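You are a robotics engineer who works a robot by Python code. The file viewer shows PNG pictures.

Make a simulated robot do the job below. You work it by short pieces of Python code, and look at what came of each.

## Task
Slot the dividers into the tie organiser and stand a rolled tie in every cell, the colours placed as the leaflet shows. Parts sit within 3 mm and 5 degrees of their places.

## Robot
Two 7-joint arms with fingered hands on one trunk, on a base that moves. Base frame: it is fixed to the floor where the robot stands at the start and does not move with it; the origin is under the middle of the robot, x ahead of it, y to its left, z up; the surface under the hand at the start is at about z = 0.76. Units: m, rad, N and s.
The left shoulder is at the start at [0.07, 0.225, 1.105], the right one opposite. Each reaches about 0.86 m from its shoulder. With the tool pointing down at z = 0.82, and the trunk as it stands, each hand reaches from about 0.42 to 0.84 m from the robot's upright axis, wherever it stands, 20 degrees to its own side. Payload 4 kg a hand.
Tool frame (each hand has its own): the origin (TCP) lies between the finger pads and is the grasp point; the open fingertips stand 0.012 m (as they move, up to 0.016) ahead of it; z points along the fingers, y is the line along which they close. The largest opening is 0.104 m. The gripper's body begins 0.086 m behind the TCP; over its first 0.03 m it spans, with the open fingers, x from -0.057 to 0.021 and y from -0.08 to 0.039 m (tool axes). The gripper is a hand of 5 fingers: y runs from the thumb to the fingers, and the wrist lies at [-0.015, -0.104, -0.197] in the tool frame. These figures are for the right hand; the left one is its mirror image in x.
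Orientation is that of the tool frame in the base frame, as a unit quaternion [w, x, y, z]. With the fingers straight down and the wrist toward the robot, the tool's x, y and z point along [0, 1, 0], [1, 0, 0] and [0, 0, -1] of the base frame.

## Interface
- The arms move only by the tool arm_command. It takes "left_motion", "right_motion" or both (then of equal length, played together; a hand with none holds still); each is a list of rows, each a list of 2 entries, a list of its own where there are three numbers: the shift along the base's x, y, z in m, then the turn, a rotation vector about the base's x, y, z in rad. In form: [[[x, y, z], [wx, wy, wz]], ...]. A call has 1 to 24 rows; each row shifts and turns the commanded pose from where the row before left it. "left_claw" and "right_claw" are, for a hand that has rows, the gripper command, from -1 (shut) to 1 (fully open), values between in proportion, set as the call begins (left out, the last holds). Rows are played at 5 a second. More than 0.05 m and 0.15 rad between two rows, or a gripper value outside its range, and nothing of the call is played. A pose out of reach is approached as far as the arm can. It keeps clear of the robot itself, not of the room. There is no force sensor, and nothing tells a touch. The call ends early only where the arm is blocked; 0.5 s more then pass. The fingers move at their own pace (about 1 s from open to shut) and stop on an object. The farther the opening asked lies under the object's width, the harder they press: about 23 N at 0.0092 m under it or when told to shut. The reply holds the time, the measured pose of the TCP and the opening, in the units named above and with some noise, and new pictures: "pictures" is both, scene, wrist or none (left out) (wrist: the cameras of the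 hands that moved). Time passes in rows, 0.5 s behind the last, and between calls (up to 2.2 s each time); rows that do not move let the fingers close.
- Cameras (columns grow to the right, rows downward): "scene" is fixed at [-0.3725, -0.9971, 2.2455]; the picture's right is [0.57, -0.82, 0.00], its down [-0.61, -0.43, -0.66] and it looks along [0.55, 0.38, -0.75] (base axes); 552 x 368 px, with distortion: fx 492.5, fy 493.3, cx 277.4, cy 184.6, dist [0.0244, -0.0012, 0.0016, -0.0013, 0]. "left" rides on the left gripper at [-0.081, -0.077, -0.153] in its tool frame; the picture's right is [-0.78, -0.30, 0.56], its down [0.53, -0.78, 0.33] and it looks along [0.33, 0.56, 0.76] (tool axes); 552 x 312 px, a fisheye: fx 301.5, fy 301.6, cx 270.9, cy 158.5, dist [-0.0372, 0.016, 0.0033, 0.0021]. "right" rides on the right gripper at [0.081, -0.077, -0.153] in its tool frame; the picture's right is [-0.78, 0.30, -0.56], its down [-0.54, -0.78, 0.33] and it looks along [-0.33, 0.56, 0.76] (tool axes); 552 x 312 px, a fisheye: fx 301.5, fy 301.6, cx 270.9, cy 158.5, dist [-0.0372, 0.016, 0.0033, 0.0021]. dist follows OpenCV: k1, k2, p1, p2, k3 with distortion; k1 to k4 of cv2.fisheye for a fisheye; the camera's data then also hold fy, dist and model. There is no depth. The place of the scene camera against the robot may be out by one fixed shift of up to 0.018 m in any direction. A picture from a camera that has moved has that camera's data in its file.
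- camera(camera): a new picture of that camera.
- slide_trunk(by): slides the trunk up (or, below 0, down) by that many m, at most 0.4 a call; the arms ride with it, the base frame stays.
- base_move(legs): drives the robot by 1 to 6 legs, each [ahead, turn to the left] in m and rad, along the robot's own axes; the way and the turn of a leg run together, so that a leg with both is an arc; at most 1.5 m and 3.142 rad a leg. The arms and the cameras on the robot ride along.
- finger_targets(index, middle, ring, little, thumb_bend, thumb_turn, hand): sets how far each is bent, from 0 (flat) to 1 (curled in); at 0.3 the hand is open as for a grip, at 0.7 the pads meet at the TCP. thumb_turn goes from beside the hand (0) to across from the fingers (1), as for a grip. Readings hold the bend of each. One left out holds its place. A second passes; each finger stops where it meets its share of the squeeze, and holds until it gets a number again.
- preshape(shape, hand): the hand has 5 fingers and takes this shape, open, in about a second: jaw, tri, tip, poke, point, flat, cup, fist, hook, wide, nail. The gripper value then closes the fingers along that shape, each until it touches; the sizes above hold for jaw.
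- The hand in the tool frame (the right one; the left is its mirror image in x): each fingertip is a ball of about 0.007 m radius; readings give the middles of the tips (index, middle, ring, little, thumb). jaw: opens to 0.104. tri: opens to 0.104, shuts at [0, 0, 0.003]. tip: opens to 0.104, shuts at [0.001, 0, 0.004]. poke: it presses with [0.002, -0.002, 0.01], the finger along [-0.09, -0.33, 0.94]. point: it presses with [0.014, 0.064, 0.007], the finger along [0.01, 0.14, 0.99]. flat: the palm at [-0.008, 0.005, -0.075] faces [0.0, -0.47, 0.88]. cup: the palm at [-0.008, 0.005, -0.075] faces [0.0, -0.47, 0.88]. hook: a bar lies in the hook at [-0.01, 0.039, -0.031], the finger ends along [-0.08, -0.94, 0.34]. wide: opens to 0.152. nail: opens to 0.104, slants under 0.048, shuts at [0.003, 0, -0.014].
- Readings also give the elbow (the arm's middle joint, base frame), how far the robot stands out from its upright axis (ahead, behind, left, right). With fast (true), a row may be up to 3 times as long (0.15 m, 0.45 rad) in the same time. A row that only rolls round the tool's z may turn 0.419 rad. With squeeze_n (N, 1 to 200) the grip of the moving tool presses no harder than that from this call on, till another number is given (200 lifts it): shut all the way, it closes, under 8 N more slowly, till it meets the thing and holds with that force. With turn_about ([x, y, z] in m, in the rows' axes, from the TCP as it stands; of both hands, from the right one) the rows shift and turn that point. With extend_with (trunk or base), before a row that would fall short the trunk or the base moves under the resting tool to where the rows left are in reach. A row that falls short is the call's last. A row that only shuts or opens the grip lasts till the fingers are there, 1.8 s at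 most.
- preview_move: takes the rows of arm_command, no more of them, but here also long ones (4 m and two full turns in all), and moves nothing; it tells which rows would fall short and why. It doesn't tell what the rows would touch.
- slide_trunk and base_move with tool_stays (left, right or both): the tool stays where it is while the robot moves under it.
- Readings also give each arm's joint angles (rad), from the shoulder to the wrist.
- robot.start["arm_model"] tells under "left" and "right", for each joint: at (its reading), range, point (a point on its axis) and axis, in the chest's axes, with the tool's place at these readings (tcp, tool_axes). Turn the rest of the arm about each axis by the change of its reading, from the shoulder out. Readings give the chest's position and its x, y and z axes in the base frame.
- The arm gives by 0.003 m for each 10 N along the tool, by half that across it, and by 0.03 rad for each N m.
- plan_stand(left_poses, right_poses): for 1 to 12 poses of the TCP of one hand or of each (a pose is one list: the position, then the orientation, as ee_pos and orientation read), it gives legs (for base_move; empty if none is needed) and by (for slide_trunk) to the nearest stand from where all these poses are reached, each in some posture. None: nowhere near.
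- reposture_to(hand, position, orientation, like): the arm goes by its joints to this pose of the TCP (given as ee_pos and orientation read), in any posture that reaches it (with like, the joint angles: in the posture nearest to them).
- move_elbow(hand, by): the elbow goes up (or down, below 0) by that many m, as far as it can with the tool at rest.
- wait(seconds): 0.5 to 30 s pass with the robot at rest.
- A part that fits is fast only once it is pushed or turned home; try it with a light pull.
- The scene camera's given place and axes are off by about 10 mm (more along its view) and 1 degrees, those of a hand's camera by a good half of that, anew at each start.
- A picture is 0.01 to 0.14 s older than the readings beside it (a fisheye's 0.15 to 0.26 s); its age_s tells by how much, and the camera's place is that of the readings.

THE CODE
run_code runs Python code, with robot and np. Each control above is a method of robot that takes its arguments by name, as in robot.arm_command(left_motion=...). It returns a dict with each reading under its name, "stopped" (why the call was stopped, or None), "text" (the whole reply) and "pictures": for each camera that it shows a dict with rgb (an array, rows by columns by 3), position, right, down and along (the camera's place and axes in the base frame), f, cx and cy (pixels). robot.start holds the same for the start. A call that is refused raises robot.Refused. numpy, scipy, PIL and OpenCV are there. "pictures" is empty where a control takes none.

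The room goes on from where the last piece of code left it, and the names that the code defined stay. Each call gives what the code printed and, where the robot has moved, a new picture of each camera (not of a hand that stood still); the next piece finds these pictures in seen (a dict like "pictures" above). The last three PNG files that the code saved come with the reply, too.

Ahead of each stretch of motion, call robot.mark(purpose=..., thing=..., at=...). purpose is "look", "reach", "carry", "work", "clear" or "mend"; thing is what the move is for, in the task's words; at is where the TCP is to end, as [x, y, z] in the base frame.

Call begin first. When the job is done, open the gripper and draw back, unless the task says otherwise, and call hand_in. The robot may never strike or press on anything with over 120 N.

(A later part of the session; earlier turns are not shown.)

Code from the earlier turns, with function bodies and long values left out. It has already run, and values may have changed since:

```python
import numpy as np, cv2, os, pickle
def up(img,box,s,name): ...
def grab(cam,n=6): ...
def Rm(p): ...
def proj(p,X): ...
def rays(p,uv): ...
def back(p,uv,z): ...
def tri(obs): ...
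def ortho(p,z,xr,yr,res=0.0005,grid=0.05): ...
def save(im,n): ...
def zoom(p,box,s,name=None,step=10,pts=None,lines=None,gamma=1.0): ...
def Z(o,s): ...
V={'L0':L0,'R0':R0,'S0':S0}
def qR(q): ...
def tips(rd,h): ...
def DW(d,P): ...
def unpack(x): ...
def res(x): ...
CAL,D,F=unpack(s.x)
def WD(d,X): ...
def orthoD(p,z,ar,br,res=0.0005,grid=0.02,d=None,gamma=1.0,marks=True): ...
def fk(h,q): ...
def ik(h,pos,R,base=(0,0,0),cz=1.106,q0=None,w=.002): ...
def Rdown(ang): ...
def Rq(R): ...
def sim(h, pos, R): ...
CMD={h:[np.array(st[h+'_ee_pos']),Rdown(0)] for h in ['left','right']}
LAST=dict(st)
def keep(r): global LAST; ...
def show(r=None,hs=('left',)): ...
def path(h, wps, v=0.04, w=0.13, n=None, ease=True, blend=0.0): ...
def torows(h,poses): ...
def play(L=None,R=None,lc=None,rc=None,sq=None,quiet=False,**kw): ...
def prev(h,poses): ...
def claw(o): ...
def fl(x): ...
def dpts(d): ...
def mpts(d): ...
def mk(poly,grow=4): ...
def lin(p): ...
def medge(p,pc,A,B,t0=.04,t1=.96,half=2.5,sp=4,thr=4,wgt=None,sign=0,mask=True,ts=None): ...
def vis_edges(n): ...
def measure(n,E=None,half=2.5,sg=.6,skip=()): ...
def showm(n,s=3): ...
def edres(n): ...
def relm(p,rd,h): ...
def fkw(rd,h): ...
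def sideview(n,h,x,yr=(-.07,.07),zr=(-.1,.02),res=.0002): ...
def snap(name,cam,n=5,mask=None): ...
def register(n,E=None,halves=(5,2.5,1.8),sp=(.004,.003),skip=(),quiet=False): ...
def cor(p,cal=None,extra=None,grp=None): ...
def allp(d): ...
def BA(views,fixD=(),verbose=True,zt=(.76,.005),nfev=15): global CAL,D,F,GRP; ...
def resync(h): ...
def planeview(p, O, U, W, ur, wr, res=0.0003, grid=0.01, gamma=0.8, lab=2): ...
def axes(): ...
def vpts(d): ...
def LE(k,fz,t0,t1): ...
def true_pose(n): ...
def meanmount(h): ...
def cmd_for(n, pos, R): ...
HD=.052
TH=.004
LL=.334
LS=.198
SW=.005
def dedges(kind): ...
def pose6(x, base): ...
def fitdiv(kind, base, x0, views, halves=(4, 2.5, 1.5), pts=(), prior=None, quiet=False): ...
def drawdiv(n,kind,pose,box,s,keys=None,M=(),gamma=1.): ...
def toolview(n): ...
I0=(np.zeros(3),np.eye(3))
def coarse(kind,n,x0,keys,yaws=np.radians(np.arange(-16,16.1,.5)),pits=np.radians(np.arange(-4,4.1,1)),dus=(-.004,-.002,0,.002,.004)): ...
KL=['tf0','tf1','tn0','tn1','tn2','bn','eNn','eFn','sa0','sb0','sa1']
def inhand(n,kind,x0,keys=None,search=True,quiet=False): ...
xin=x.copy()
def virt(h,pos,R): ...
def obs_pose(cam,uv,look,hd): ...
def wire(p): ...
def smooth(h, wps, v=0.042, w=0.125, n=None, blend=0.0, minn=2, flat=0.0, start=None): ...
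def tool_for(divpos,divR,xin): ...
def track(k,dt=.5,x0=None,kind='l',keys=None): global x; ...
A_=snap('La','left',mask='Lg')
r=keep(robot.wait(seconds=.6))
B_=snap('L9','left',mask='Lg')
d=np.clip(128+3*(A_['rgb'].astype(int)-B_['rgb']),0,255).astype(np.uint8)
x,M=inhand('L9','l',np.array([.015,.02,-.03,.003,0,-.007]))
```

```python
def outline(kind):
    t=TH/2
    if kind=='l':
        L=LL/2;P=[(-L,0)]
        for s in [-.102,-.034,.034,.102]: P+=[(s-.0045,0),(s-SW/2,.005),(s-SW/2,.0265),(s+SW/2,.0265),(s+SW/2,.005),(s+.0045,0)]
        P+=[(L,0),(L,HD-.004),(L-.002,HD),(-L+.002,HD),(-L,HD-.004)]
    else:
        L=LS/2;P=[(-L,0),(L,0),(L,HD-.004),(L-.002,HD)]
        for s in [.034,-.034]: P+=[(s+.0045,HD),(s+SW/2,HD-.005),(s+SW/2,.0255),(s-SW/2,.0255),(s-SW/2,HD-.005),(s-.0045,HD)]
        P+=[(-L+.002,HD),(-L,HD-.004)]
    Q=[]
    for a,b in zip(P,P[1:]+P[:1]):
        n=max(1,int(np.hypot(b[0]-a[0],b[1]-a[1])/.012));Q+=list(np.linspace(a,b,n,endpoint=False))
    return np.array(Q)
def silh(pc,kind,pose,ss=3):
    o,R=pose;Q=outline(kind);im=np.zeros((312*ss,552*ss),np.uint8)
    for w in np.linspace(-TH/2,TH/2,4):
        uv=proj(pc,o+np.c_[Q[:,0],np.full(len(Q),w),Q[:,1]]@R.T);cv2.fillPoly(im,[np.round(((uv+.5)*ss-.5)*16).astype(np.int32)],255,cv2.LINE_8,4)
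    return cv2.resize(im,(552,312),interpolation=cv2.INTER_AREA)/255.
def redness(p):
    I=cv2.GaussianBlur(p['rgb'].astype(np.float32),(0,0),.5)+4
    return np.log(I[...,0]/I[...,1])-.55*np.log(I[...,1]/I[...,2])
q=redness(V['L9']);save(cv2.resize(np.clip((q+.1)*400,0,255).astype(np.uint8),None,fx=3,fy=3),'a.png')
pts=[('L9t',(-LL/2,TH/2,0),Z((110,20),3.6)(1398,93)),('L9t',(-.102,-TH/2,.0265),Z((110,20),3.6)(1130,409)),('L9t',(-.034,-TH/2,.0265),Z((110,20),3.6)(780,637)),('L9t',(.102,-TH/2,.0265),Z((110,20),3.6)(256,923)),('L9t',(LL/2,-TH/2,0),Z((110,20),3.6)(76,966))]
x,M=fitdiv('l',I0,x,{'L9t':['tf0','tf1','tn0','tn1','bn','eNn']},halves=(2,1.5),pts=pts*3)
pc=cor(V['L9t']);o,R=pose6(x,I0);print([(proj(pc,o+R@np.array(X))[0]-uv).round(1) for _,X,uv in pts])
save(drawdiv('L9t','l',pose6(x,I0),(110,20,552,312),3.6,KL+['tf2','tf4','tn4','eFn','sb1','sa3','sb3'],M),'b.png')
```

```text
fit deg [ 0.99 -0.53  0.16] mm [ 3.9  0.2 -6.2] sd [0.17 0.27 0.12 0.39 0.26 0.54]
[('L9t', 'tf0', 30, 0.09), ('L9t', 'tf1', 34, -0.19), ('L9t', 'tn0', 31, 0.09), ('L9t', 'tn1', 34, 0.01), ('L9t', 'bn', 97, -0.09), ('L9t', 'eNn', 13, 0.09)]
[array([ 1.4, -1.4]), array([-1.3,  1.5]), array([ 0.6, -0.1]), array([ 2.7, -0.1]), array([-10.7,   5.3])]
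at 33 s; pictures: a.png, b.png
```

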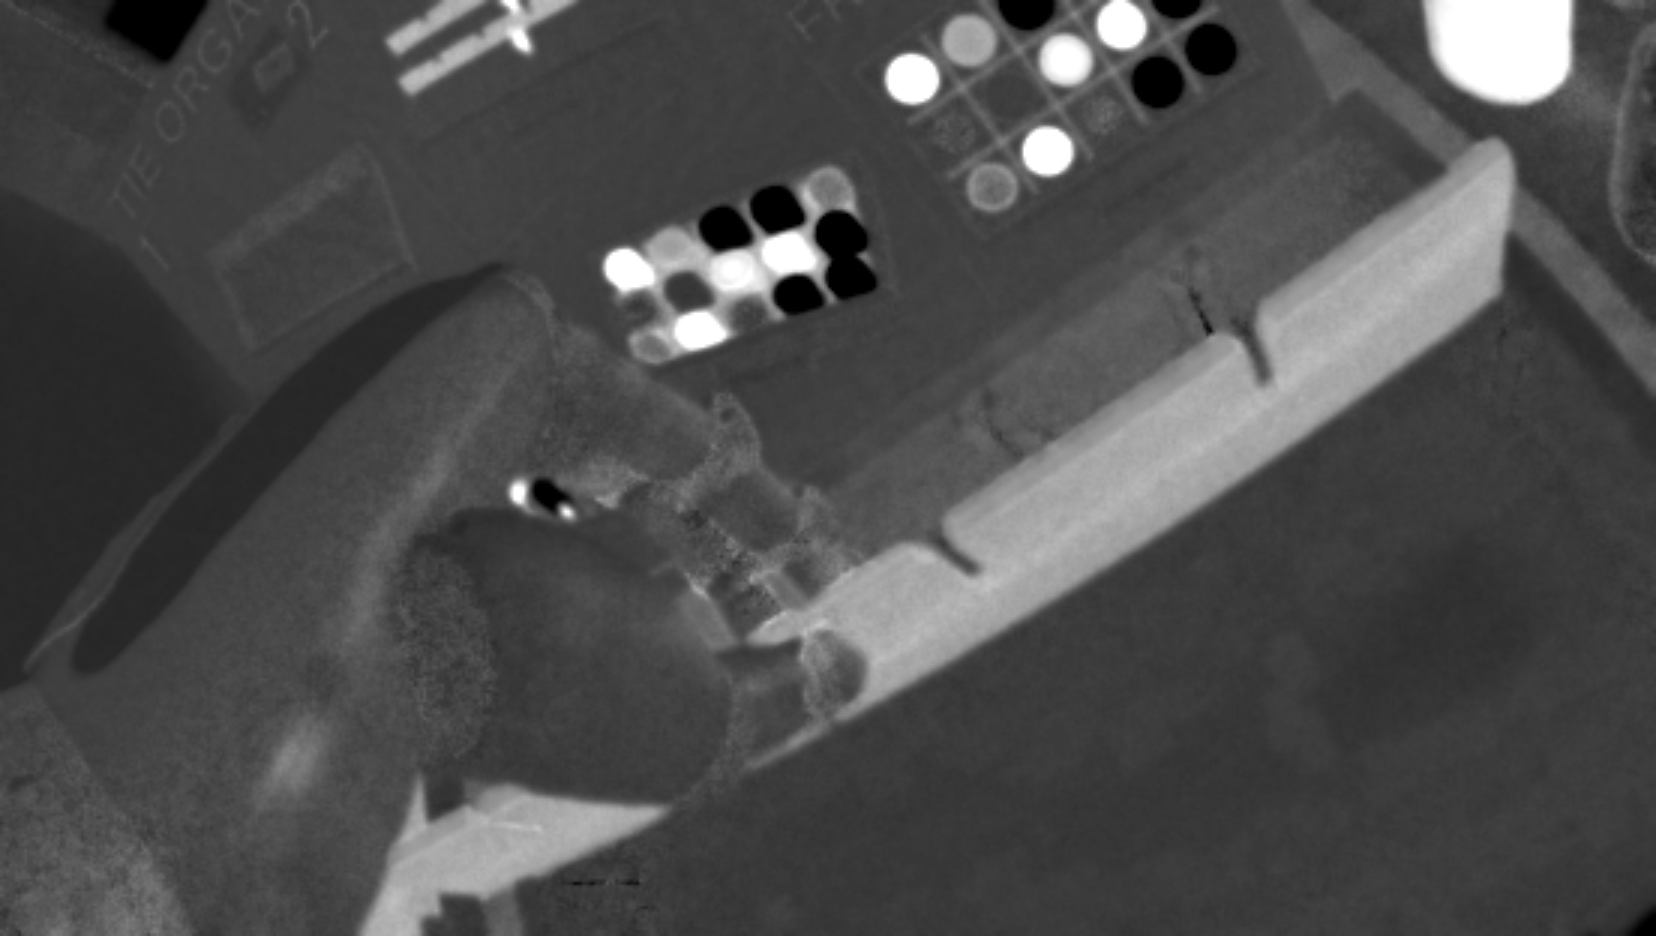

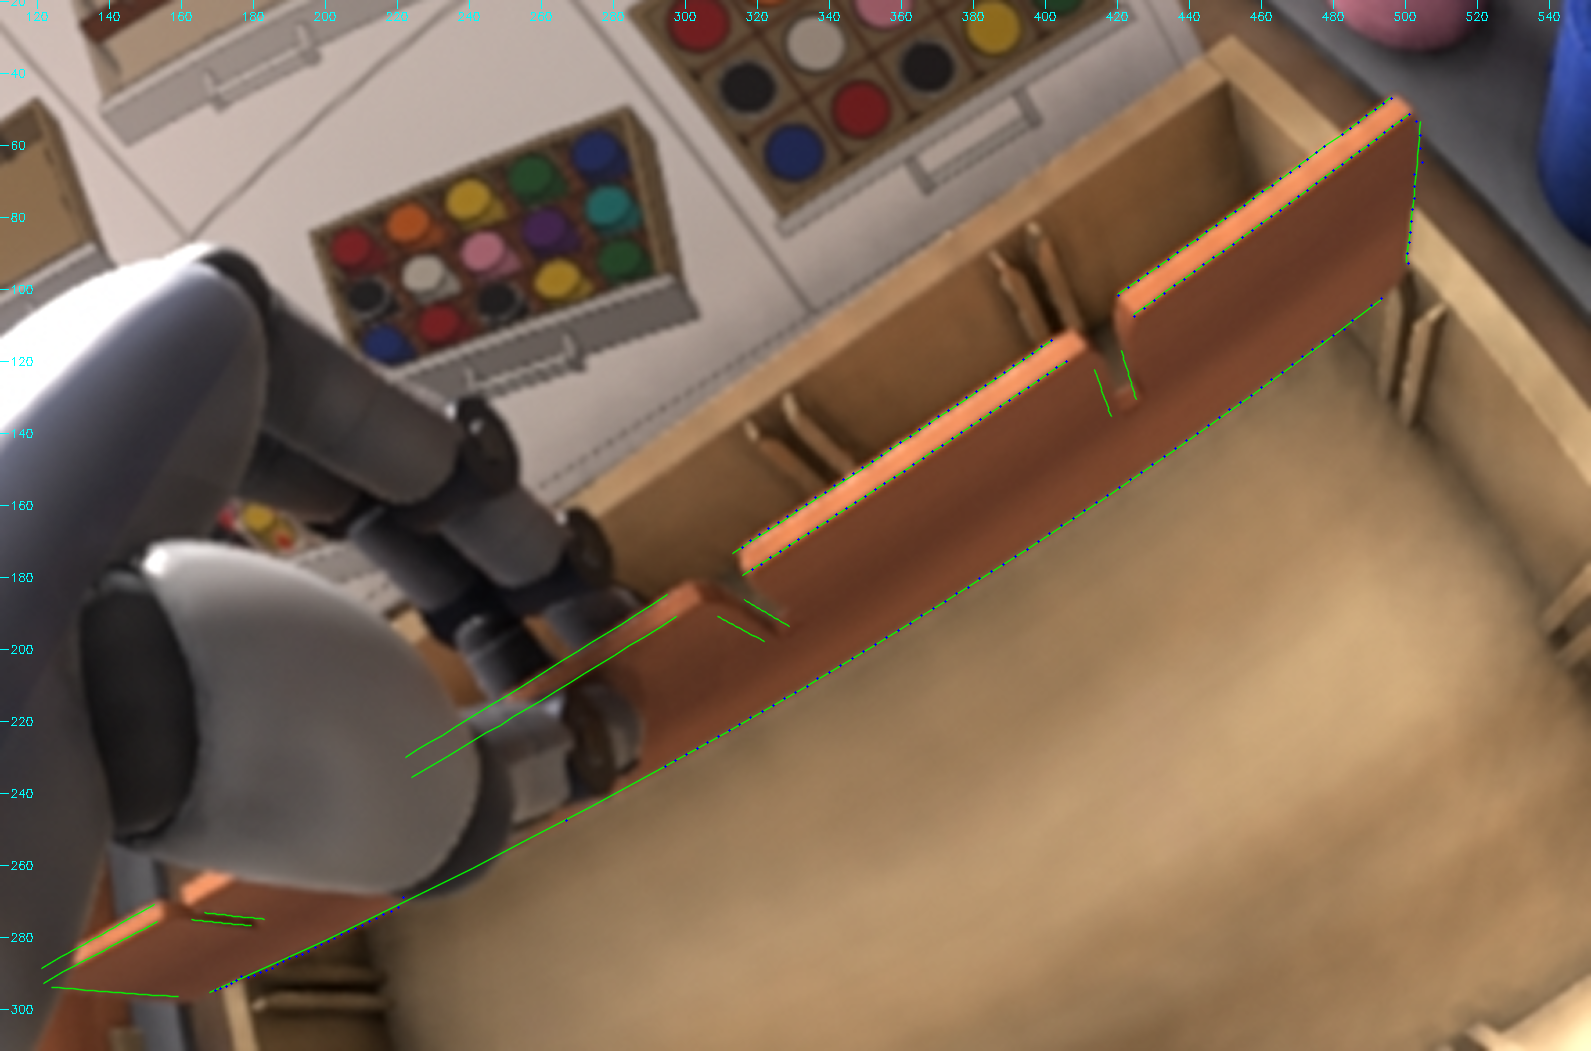

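```python
LL=.333
KL=['tf0','tf1','tn0','tn1','bn','eNn','eFn','sa0','sa1','tf4']
def inhand(n,kind,x0,keys=None,search=True,quiet=False,yr=6):
    t=toolview(n);keys=keys or KL
    x=coarse(kind,t,x0,keys,yaws=x0[2]+np.radians(np.arange(-yr,yr+.1,.4)),pits=x0[1]+np.radians([-1,0,1]),dus=(-.0015,0,.0015)) if search else np.array(x0)
    pr=lambda x:(x-np.r_[0,0,0,x0[3],0,x0[5]])/[.1,.1,.5,.01,.001,.002]
    return fitdiv(kind,I0,x,{t:keys},halves=(3,2,1.3),prior=pr,quiet=quiet)
xin=np.array([.013,-.003,0,.0037,-.0003,-.007])
x,M=inhand('La','l',xin);x,M=inhand('L9','l',xin)
track(6)
```

```text
fit deg [ 0.73  1.34 -1.85] mm [ 3.5 -1.  -8.7] sd [0.16 0.12 0.05 0.14 0.15 0.31]
[('Lat', 'tf0', 29, 0.1), ('Lat', 'tf1', 34, -0.1), ('Lat', 'tn0', 30, 0.01), ('Lat', 'tn1', 34, 0.01), ('Lat', 'bn', 102, -0.11), ('Lat', 'eNn', 12, 0.06), ('Lat', 'eFn', 6, -0.05), ('Lat', 'sa0', 4, -0.07), ('Lat', 'sa1', 3, -0.01), ('Lat', 'tf4', 3, -0.2)]
fit deg [ 0.69 -0.12 -0.03] mm [ 3.8 -1.  -8.6] sd [0.16 0.12 0.05 0.14 0.15 0.31]
[('L9t', 'tf0', 31, 0.11), ('L9t', 'tf1', 34, -0.1), ('L9t', 'tn0', 31, 0.0), ('L9t', 'tn1', 35, -0.0), ('L9t', 'bn', 95, -0.1), ('L9t', 'eNn', 12, 0.11), ('L9t', 'eFn', 6, 0.01), ('L9t', 'sa0', 4, -0.22), ('L9t', 'sa1', 3, -0.08), ('L9t', 'tf4', 3, -0.32)]
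33.8 [ 0.68 -0.11 -0.03] [ 3.8 -0.9 -8.6] 251 [[-0.0098, 0.008, 0.0043], [0.0088, 0.0075, 0.0032], [0.0003, -0.0083, 0.0034]]
34.3 [ 0.71 -0.09 -0.04] [ 3.7 -0.9 -8.6] 252 [[-0.0098, 0.008, 0.0043], [0.0088, 0.0075, 0.0032], [0.0003, -0.0083, 0.0034]]
34.8 [ 0.71 -0.1  -0.03] [ 3.7 -0.9 -8.6] 252 [[-0.0098, 0.008, 0.0043], [0.0088, 0.0075, 0.0032], [0.0003, -0.0083, 0.0034]]
35.4 [ 0.68 -0.1  -0.03] [ 3.7 -0.9 -8.6] 251 [[-0.0098, 0.008, 0.0043], [0.0088, 0.0075, 0.0032], [0.0003, -0.0083, 0.0034]]
35.9 [ 0.68 -0.11 -0.02] [ 3.8 -1.  -8.7] 250 [[-0.0098, 0.008, 0.0043], [0.0088, 0.0075, 0.0032], [0.0003, -0.0083, 0.0034]]
36.4 [ 0.67 -0.12 -0.02] [ 3.7 -1.  -8.7] 252 [[-0.0098, 0.008, 0.0043], [0.0088, 0.0075, 0.0032], [0.0003, -0.0083, 0.0034]]
at 36 s; pictures: scene
```

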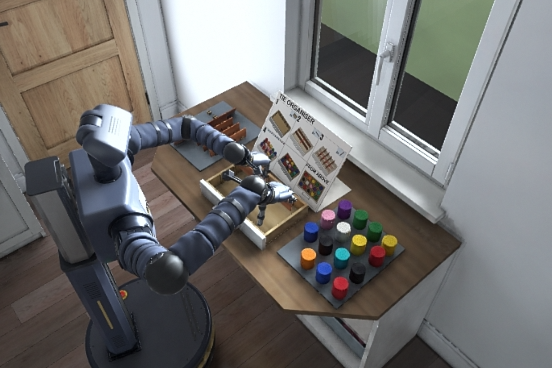

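```python
snap('L10','left',n=8,mask='Lg');snap('R3','right',n=8,mask='Ro')
xin,M=inhand('L10','l',x,search=False)
def addmask(n,m,g=4): V[n]['mask']=V[n]['mask'].copy();V[n]['mask'][:312]|=cv2.dilate((m>0).astype(np.uint8),np.ones((2*g+1,2*g+1),np.uint8))>0
def hidediv(n,kind,xin):
    addmask(n,silh(cor(V[n+'t']),kind,pose6(xin,I0)))
hidediv('L10','l',xin)
RIM=[('BLi','BRi'),('BLo','BRo'),('FLi','FRi'),('BLi','FLi'),('BRi','FRi'),('BLo','FLo'),('BRo','FRo')]
register('L10',E=RIM,sp=(.003,.002))
tp=true_pose('L10');dp=pose6(xin,tp)
addmask('R3',silh(cor(V['R3']),'l',dp),6);V['R3']['mask'][:35,118:175]=True
register('R3',E=RIM+[('PLf','PRf'),('PLb','PRb')],sp=(.003,.002))
def ends(dp,kind='l'):
    L=(LL if kind=='l' else LS)/2;o,R=dp
    print('bottom N,F',(WD(D,[o+R@[u,0,HD] for u in (-L,L)])*1000).round(1).tolist(),'top',(WD(D,[o+R@[u,0,0] for u in (-L,L)])*1000).round(1).tolist())
ends(dp)
save(showm('L10'),'a.png')
save(drawdiv('R3','l',dp,(60,0,240,140),8,['tf0','tf1','tn0','tn1','bn','eNn','eNf','sa0','sb0','sa1','sb1']),'b.png')
save(np.hstack([planeview(cor(V['L10']),DW(D,[0,-D['B']+.004,0])[0],-axes()[0],axes()[2],(-.06,.06),(.755,.85),res=.00015),planeview(cor(V['L10']),DW(D,[D['A']-.004,0,0])[0],-axes()[1],axes()[2],(.015,.125),(.755,.85),res=.00015)]),'c.png')
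```

```text
fit deg [ 0.64 -0.09 -0.03] mm [ 3.7 -1.  -8.8] sd [0.16 0.13 0.05 0.14 0.16 0.33]
[('L10t', 'tf0', 31, 0.1), ('L10t', 'tf1', 35, -0.1), ('L10t', 'tn0', 31, -0.0), ('L10t', 'tn1', 35, -0.0), ('L10t', 'bn', 93, -0.1), ('L10t', 'eNn', 11, 0.09), ('L10t', 'eFn', 5, -0.02), ('L10t', 'sa0', 4, -0.32), ('L10t', 'sa1', 3, -0.06), ('L10t', 'tf4', 3, -0.2)]
L10 ex [-0.1 -1.7 -1.3  1.4  2.5  1.5] sd [2.4 2.8 1.9 0.9 0.9 1.4]
L10 [('BLi-BRi', 42, 0.29), ('BLo-BRo', 35, -0.37), ('BRi-FRi', 23, 0.08), ('BRo-FRo', 24, -0.06)]
R3 ex [-0.8 -0.6  2.1  1.2  0.8 -0.1] sd [2.3 2.7 1.5 0.8 0.8 1.2]
R3 [('FLi-FRi', 40, -0.07), ('BLi-FLi', 13, -0.03), ('BRi-FRi', 16, -0.06), ('BRo-FRo', 25, 0.08), ('PLf-PRf', 46, 0.18), ('PLb-PRb', 45, -0.13)]
bottom N,F [[33.8, -157.8, 836.3], [32.6, 175.1, 841.0]] top [[33.1, -158.6, 888.3], [31.9, 174.4, 893.0]]
at 36 s; pictures: a.png, b.png, c.png
```

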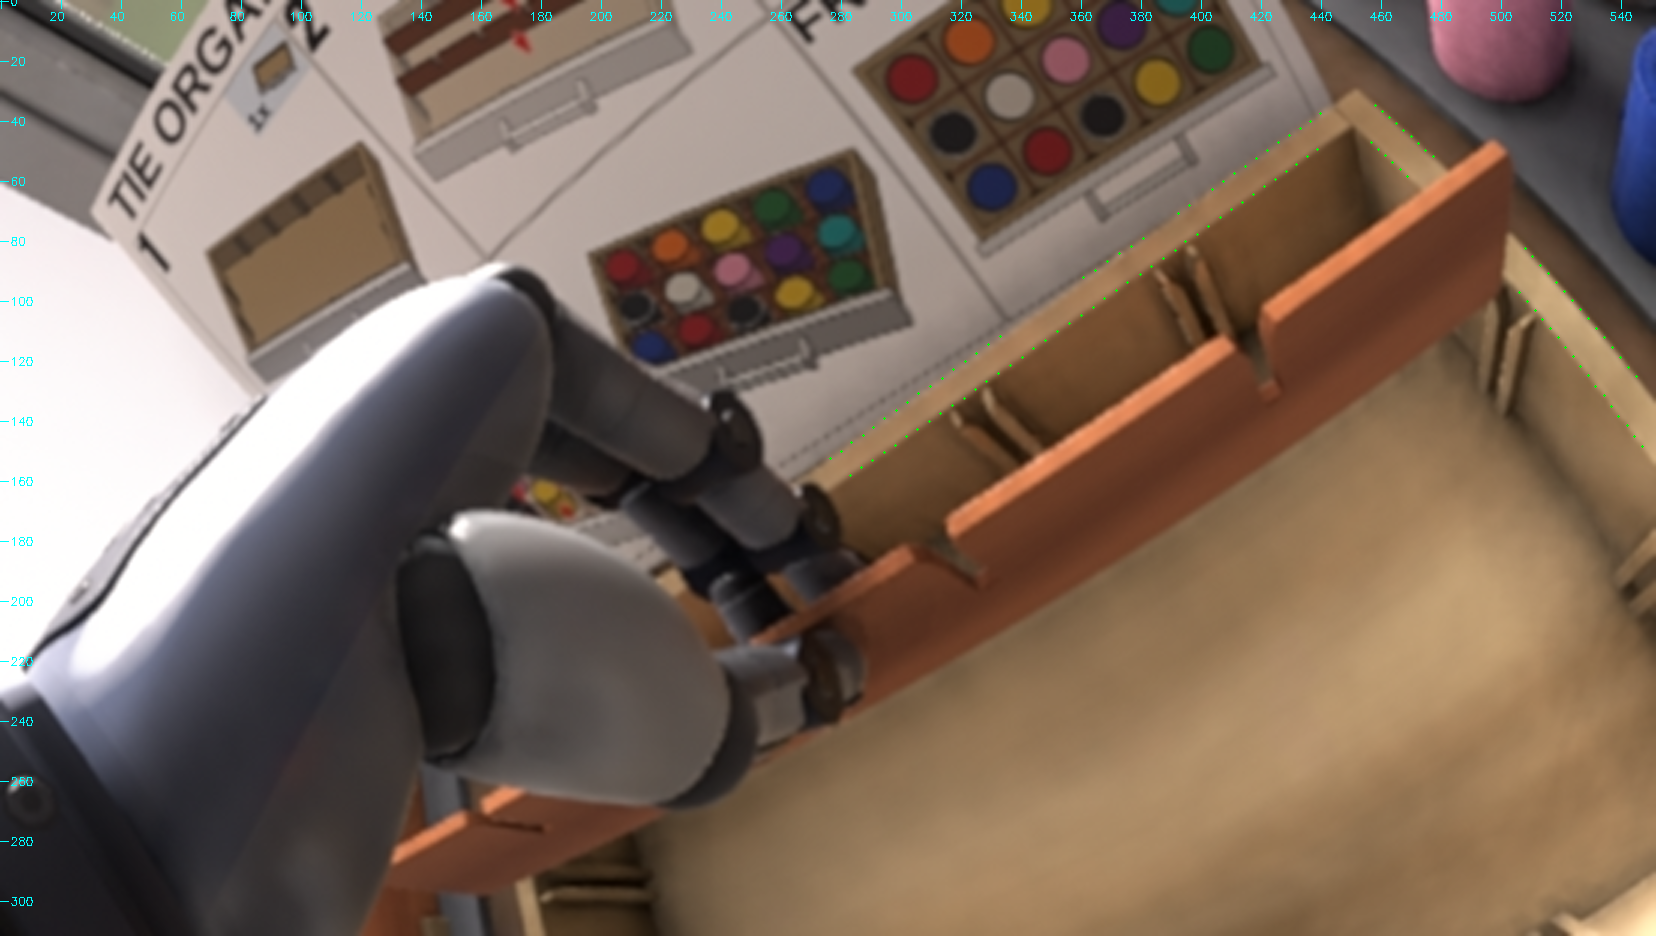

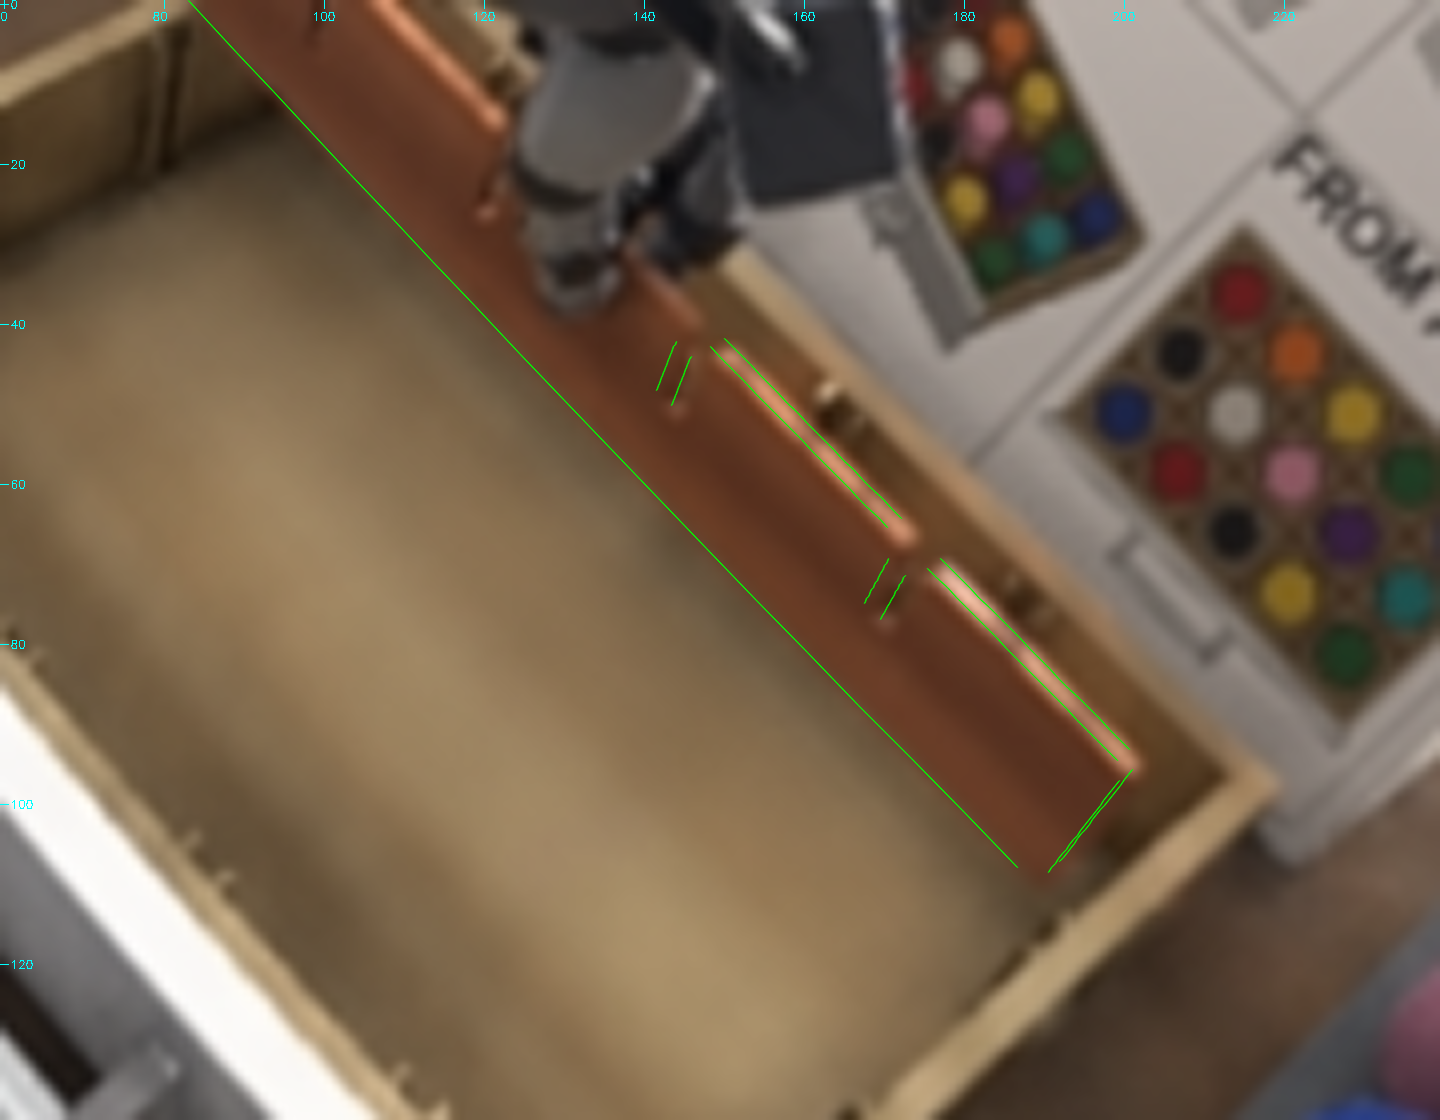

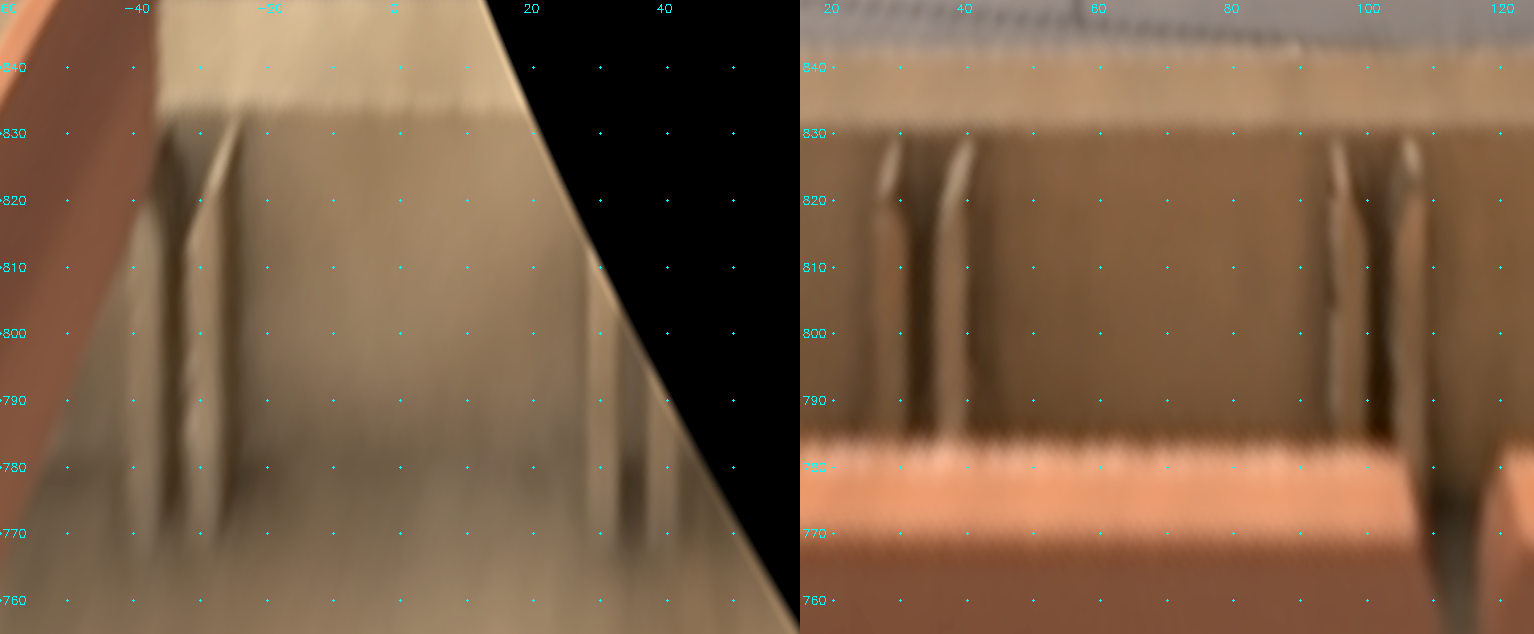

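```python
def move_div(n,dp,tgt_pos,tgt_R):
    # commanded pose that takes the held divider from its measured pose dp to the wanted one
    cp,cR=V[n]['cmd'];dR=tgt_R@dp[1].T
    return np.array(tgt_pos)+dR@(cp-dp[0]),dR@cR
cp,cR=move_div('L10',dp,DW(D,[.034,.0007,.829+HD])[0],Rdown(D['yaw']))
pp=smooth('left',[(cp,cR)],n=4);print(np.round(torows('left',pp),4).sum(0))
robot.mark(purpose='carry',thing='long divider',at=fl(cp))
r=play(L=pp);r=keep(robot.wait(seconds=.5))
def look2(nl,nr,kind,keys=None,EL=None,ER=None,search=True):
    global xin,dp
    snap(nl,'left',n=6,mask='Lg');snap(nr,'right',n=6,mask='Ro')
    xin,M=inhand(nl,kind,xin,keys=keys,yr=2,search=search);hidediv(nl,kind,xin)
    register(nl,E=EL or RIM,sp=(.003,.002))
    tp=true_pose(nl);dp=pose6(xin,tp)
    addmask(nr,silh(cor(V[nr]),kind,dp),5)
    hand=tp[0]+np.array([[x_,y_,z_] for x_ in (-.025,.058) for y_,z_ in ((-.025,.012),(.025,.012),(-.05,-.06),(.05,-.06),(-.08,-.12),(.04,-.12))]+[[-.11,-.05,-.14],[-.11,-.11,-.14],[-.11,-.11,-.19],[.04,-.15,-.22],[.04,-.05,-.24]])@tp[1].T
    m=np.zeros((312,552),np.uint8);cv2.fillConvexPoly(m,cv2.convexHull(proj(cor(V[nr]),hand).round().astype(np.int32)),1);addmask(nr,m,2)
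    register(nr,E=ER or RIM+[('PLf','PRf'),('PLb','PRb')],sp=(.003,.002))
    ends(dp,kind)
look2('L11','R4','l')
save(drawdiv('R4','l',dp,(60,0,240,140),8,['tf0','tf1','tn0','tn1','eNn','eNf','eFn']),'b.png')
save(np.hstack([zoom(V['L11'],(130,240,230,312),8,gamma=.7),zoom(V['L11'],(460,70,552,142),8,gamma=.7)]),'c.png')
```

```text
[[-0.0002 -0.0074 -0.0096]
 [-0.0108  0.017  -0.0036]]
left D [ 0.0354 -0.0046  0.8716] err mm [0.5 0.8 0.2] rot mrad [-2. -3. -1.] open 0.0003 q [ 1.15  0.42 -1.18  1.83  0.55 -1.85  1.44] stopped None t 37.4
fit deg [ 1.2  -0.36  1.79] mm [ 3.8 -0.7 -8.7] sd [0.16 0.12 0.05 0.13 0.16 0.33]
[('L11t', 'tf0', 31, 0.1), ('L11t', 'tf1', 36, -0.1), ('L11t', 'tn0', 32, 0.0), ('L11t', 'tn1', 35, -0.0), ('L11t', 'bn', 91, -0.09), ('L11t', 'eNn', 12, 0.01), ('L11t', 'eFn', 5, 0.1), ('L11t', 'sa0', 3, 0.05), ('L11t', 'sa1', 3, -0.04), ('L11t', 'tf4', 3, -0.1)]
L11 ex [ 0.1 -1.3 -1.8 -0.6  2.   0.6] sd [2.4 2.8 1.8 0.9 0.9 1.4]
L11 [('BLi-BRi', 39, 0.3), ('BLo-BRo', 34, -0.33), ('BRi-FRi', 25, 0.06), ('BRo-FRo', 27, -0.06)]
R4 ex [-1.1 -0.9  2.1  1.2  1.  -0.2] sd [1.8 2.3 1.4 0.7 0.7 1. ]
R4 [('BLi-BRi', 12, 0.2), ('BLo-BRo', 10, -0.41), ('FLi-FRi', 40, -0.06), ('BLi-FLi', 13, 0.01), ('BRi-FRi', 16, -0.04), ('BLo-FLo', 13, -0.05), ('BRo-FRo', 23, 0.08), ('PLf-PRf', 46, 0.2), ('PLb-PRb', 46, -0.16)]
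bottom N,F [[28.3, -165.5, 829.3], [37.6, 167.4, 829.2]] top [[28.6, -165.4, 881.3], [37.9, 167.4, 881.2]]
at 38 s; pictures: scene, left, b.png, c.png
```

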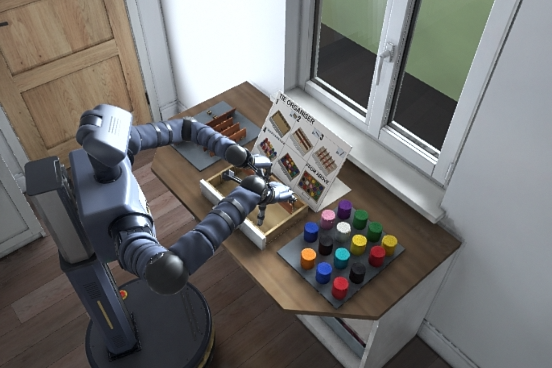

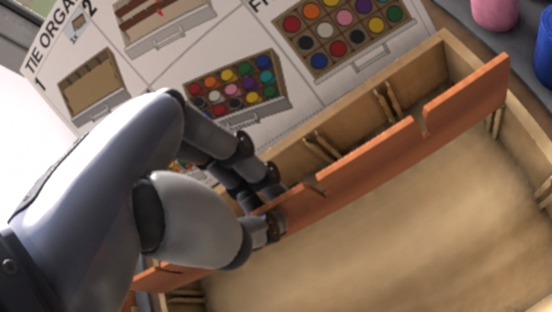

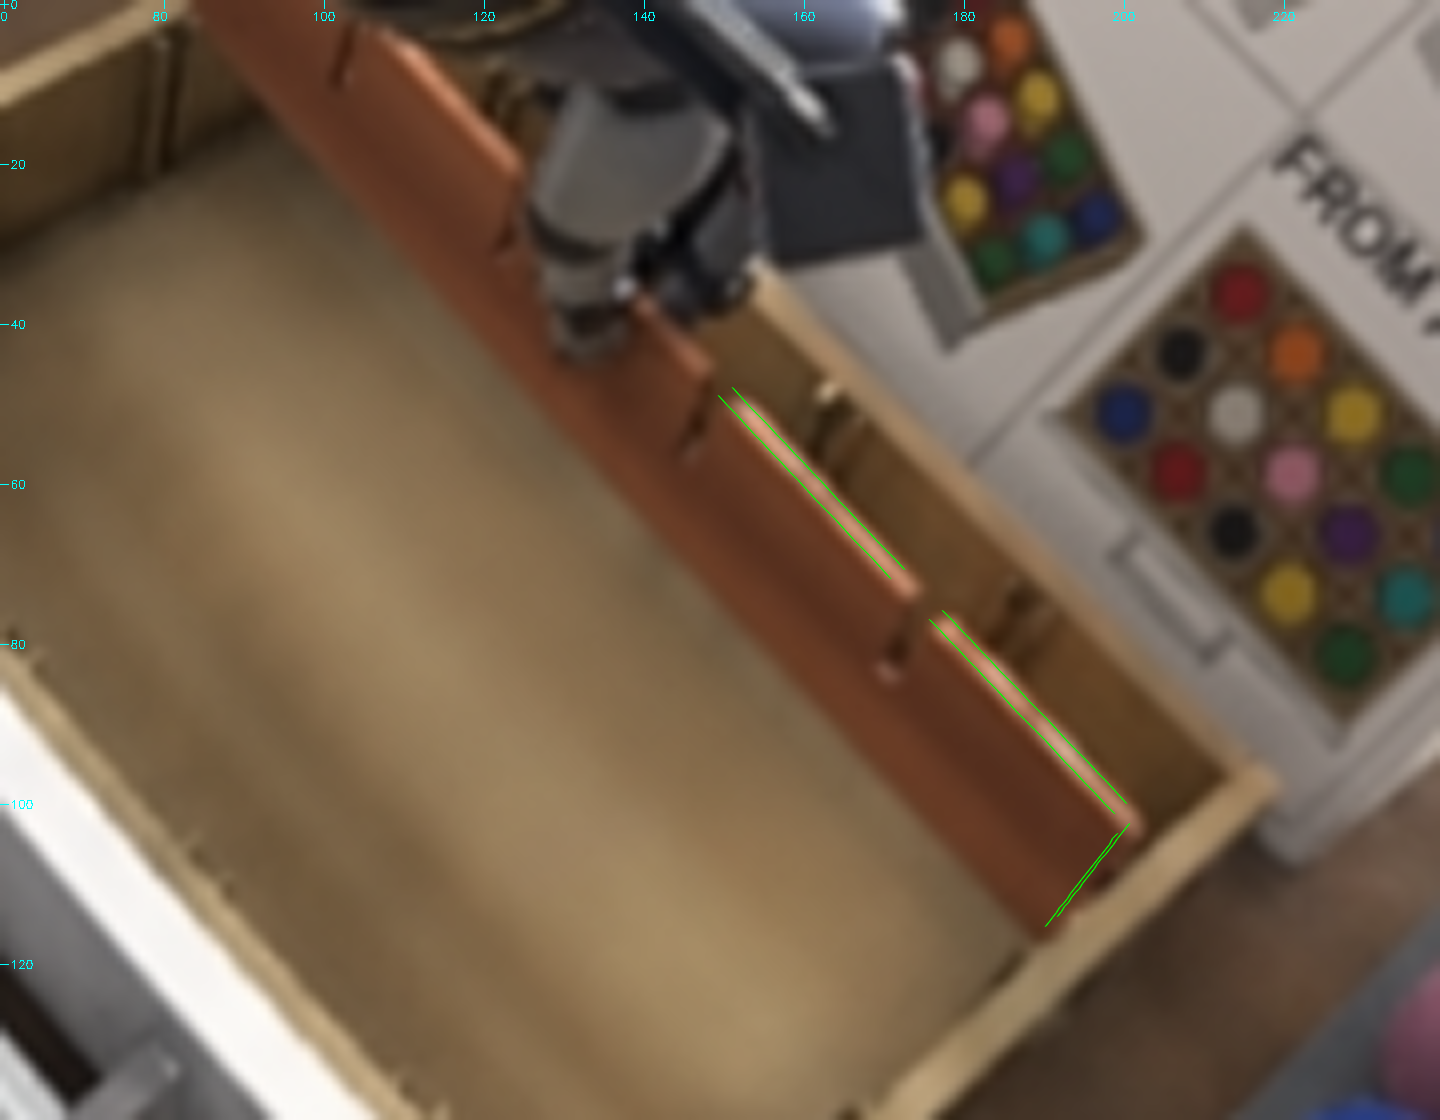

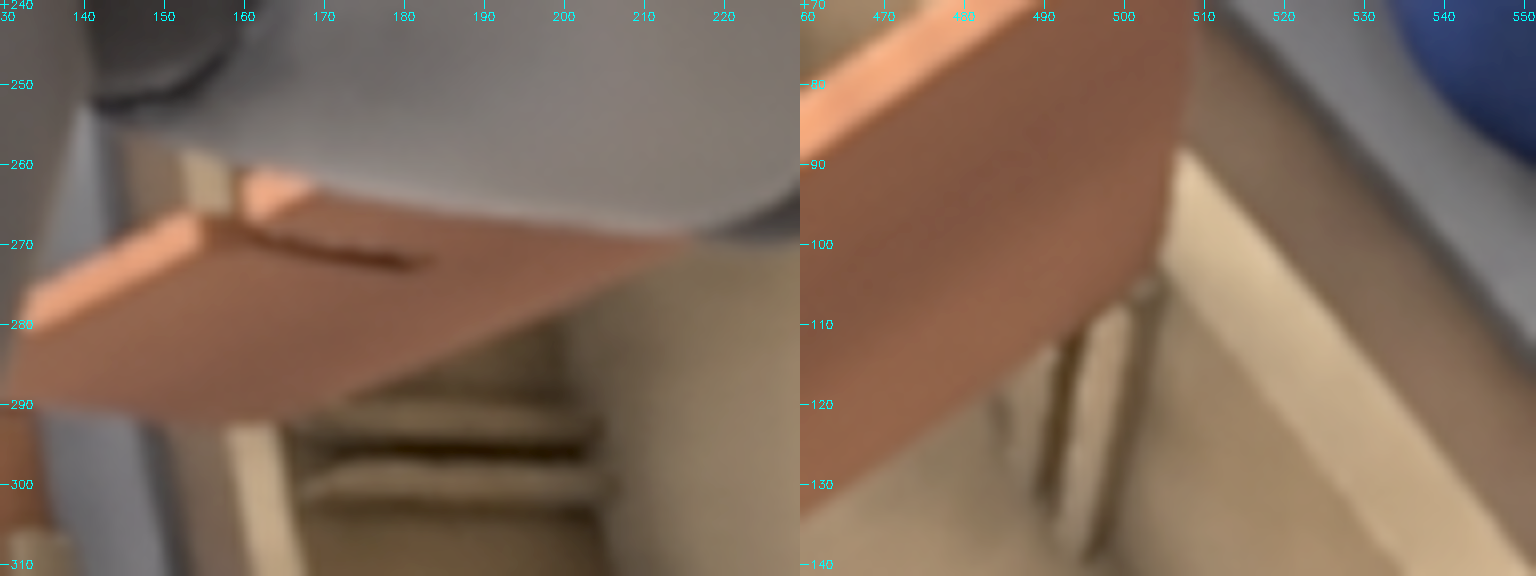

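```python
track(4)
```

```text
38.4 [ 1.2  -0.39  1.81] [ 3.8 -0.7 -8.8] 249 [[-0.0096, 0.0062, 0.0034], [0.0088, 0.0075, 0.0032], [0.0013, -0.0079, 0.0027]]
38.9 [-0.42 -1.83  4.18] [ 3.3 -0.8 -8. ] 248 [[-0.0099, 0.0057, 0.002], [0.0092, 0.0065, 0.0041], [0.0013, -0.0079, 0.0027]]
39.5 [-0.48 -1.83  4.21] [ 3.2 -0.8 -8. ] 246 [[-0.0099, 0.0057, 0.002], [0.0092, 0.0065, 0.0041], [0.0013, -0.0079, 0.0027]]
40.0 [-0.46 -1.87  4.22] [ 3.2 -0.8 -8. ] 248 [[-0.0099, 0.0057, 0.002], [0.0092, 0.0065, 0.0041], [0.0013, -0.0079, 0.0027]]
at 40 s; pictures: scene
```

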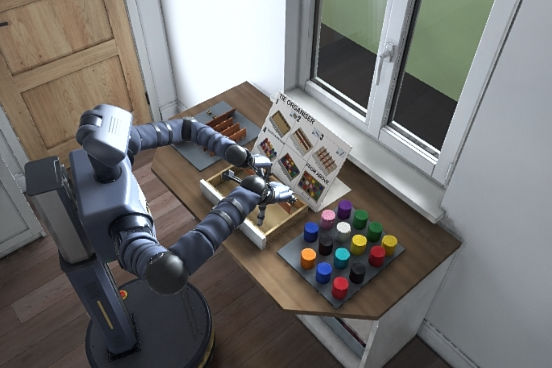

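```python
print(LAST['left_bend'])
r=keep(robot.finger_targets(index=.70,middle=.70,thumb_bend=.70,hand='left'));print(r['left_bend'],r['left_fingertips'],r['left_shape'])
xin=np.array([.005,-.015,.03,.0035,-.0008,-.008])
track(6)
```

```text
[0.7, 0.7, 1.0, 1.0, 0.7, 1.0]
[0.69, 0.69, 1.0, 1.0, 0.7, 1.0] [[-0.0074, 0.0073, 0.0042], [0.0123, 0.0083, 0.0035], [0.0247, -0.0046, -0.0659], [0.0368, -0.0046, -0.0701], [0.0, -0.0094, 0.0039]] fingers
41.7 [ 3.42 -3.59 -2.35] [ 3.1 -0.3 -4.8] 278 [[-0.0051, 0.0066, 0.0034], [0.0119, 0.0081, 0.0043], [0.001, -0.0104, 0.0032]]
42.2 [-1.77 -3.02 -2.08] [ 3.8 -1.7 -5.8] 169 [[-0.0074, 0.0102, 0.005], [0.0119, 0.0081, 0.0043], [0.0011, -0.008, 0.0042]]
42.7 [-0.95 -5.36  0.89] [ 6.3 -0.9 -7. ] 30 [[-0.0076, 0.0111, 0.0047], [0.0113, 0.0071, 0.0038], [-0.0012, -0.0093, 0.003]]
43.2 [-1.52 -2.44 -4.1 ] [ 3.8 -0.1 -8.8] 32 [[-0.0071, 0.013, 0.0046], [0.0107, 0.008, 0.0044], [0.0, -0.0075, 0.0028]]
43.7 [-1.54 -4.2  -3.42] [ 3.6 -1.6 -4.8] 77 [[-0.0066, 0.012, 0.0047], [0.0115, 0.0038, 0.0026], [0.001, -0.0106, 0.0028]]
44.4 [ 0.32 -1.93 -4.08] [ 2.6  0.1 -8.6] 52 [[-0.0066, 0.012, 0.0047], [0.0104, 0.0074, 0.0035], [0.0013, -0.0074, 0.0026]]
at 44 s; pictures: scene, left
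```

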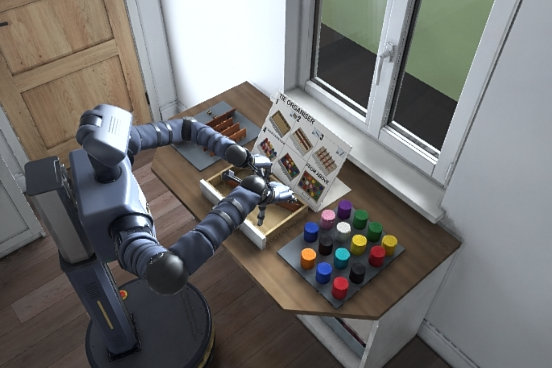

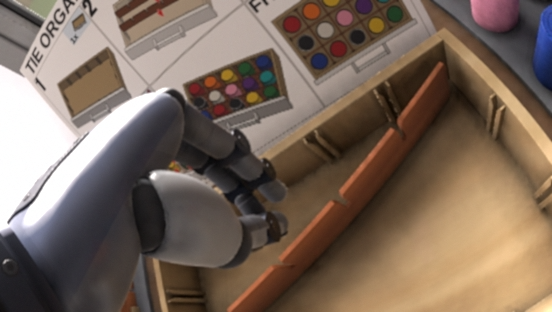

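```python
print(LAST['text'])
snap('L12','left',n=6,mask='Lg');snap('R5','right',n=6,mask='Ro')
zoom(V['L12'],(0,0,552,312),3,'a.png',step=20);zoom(V['R5'],(0,0,280,210),5,'b.png',step=20)
```

```text
clock: 44.4
left_ee_pos: [0.6227, -0.2326, 0.8719]
left_orientation: [0.005, 0.78, 0.626, 0.006]
left_opening: 0.0056
left_shape: fingers
left_bend: [0.65, 0.7, 1.0, 1.0, 0.7, 1.0]
left_fingertips: [[-0.0066, 0.012, 0.0047], [0.0104, 0.0074, 0.0035], [0.0247, -0.0046, -0.0659], [0.0368, -0.0046, -0.0701], [0.0013, -0.0074, 0.0026]]
left_joint angles: [1.148, 0.422, -1.178, 1.834, 0.552, -1.848, 1.445]
left_elbow: [0.5916, 0.0941, 0.9838]
right_ee_pos: [0.3701, -0.4533, 1.1064]
right_orientation: [-0.002, 0.706, 0.708, 0.0]
right_opening: 0.1036
right_shape: jaw
right_bend: [0.3, 0.3, 0.3, 0.3, 0.3, 0.97]
right_fingertips: [[0.0066, 0.0582, 0.0031], [-0.0112, 0.0586, 0.0037], [-0.0284, 0.0588, 0.0005], [-0.0436, 0.0569, -0.019], [-0.0002, -0.0586, 0.0027]]
right_joint angles: [-0.195, 2.26, 0.492, 1.976, 2.246, -0.853, 0.054]
right_elbow: [-0.0468, -0.4668, 1.3151]
trunk travel left (down, up): [-0.6, 0.34]
robot x, y, heading: [0.1027, -0.0037, -0.578]
stands out: [0.605, 0.27, 0.414, 0.555]
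chest position: [0.1039, 0.0003, 1.1041]
chest axes: [[0.8392, -0.5439, -0.0001], [0.5439, 0.8392, 0.0001], [0.0001, -0.0002, 1.0]]
at 44 s; pictures: a.png, b.png
```

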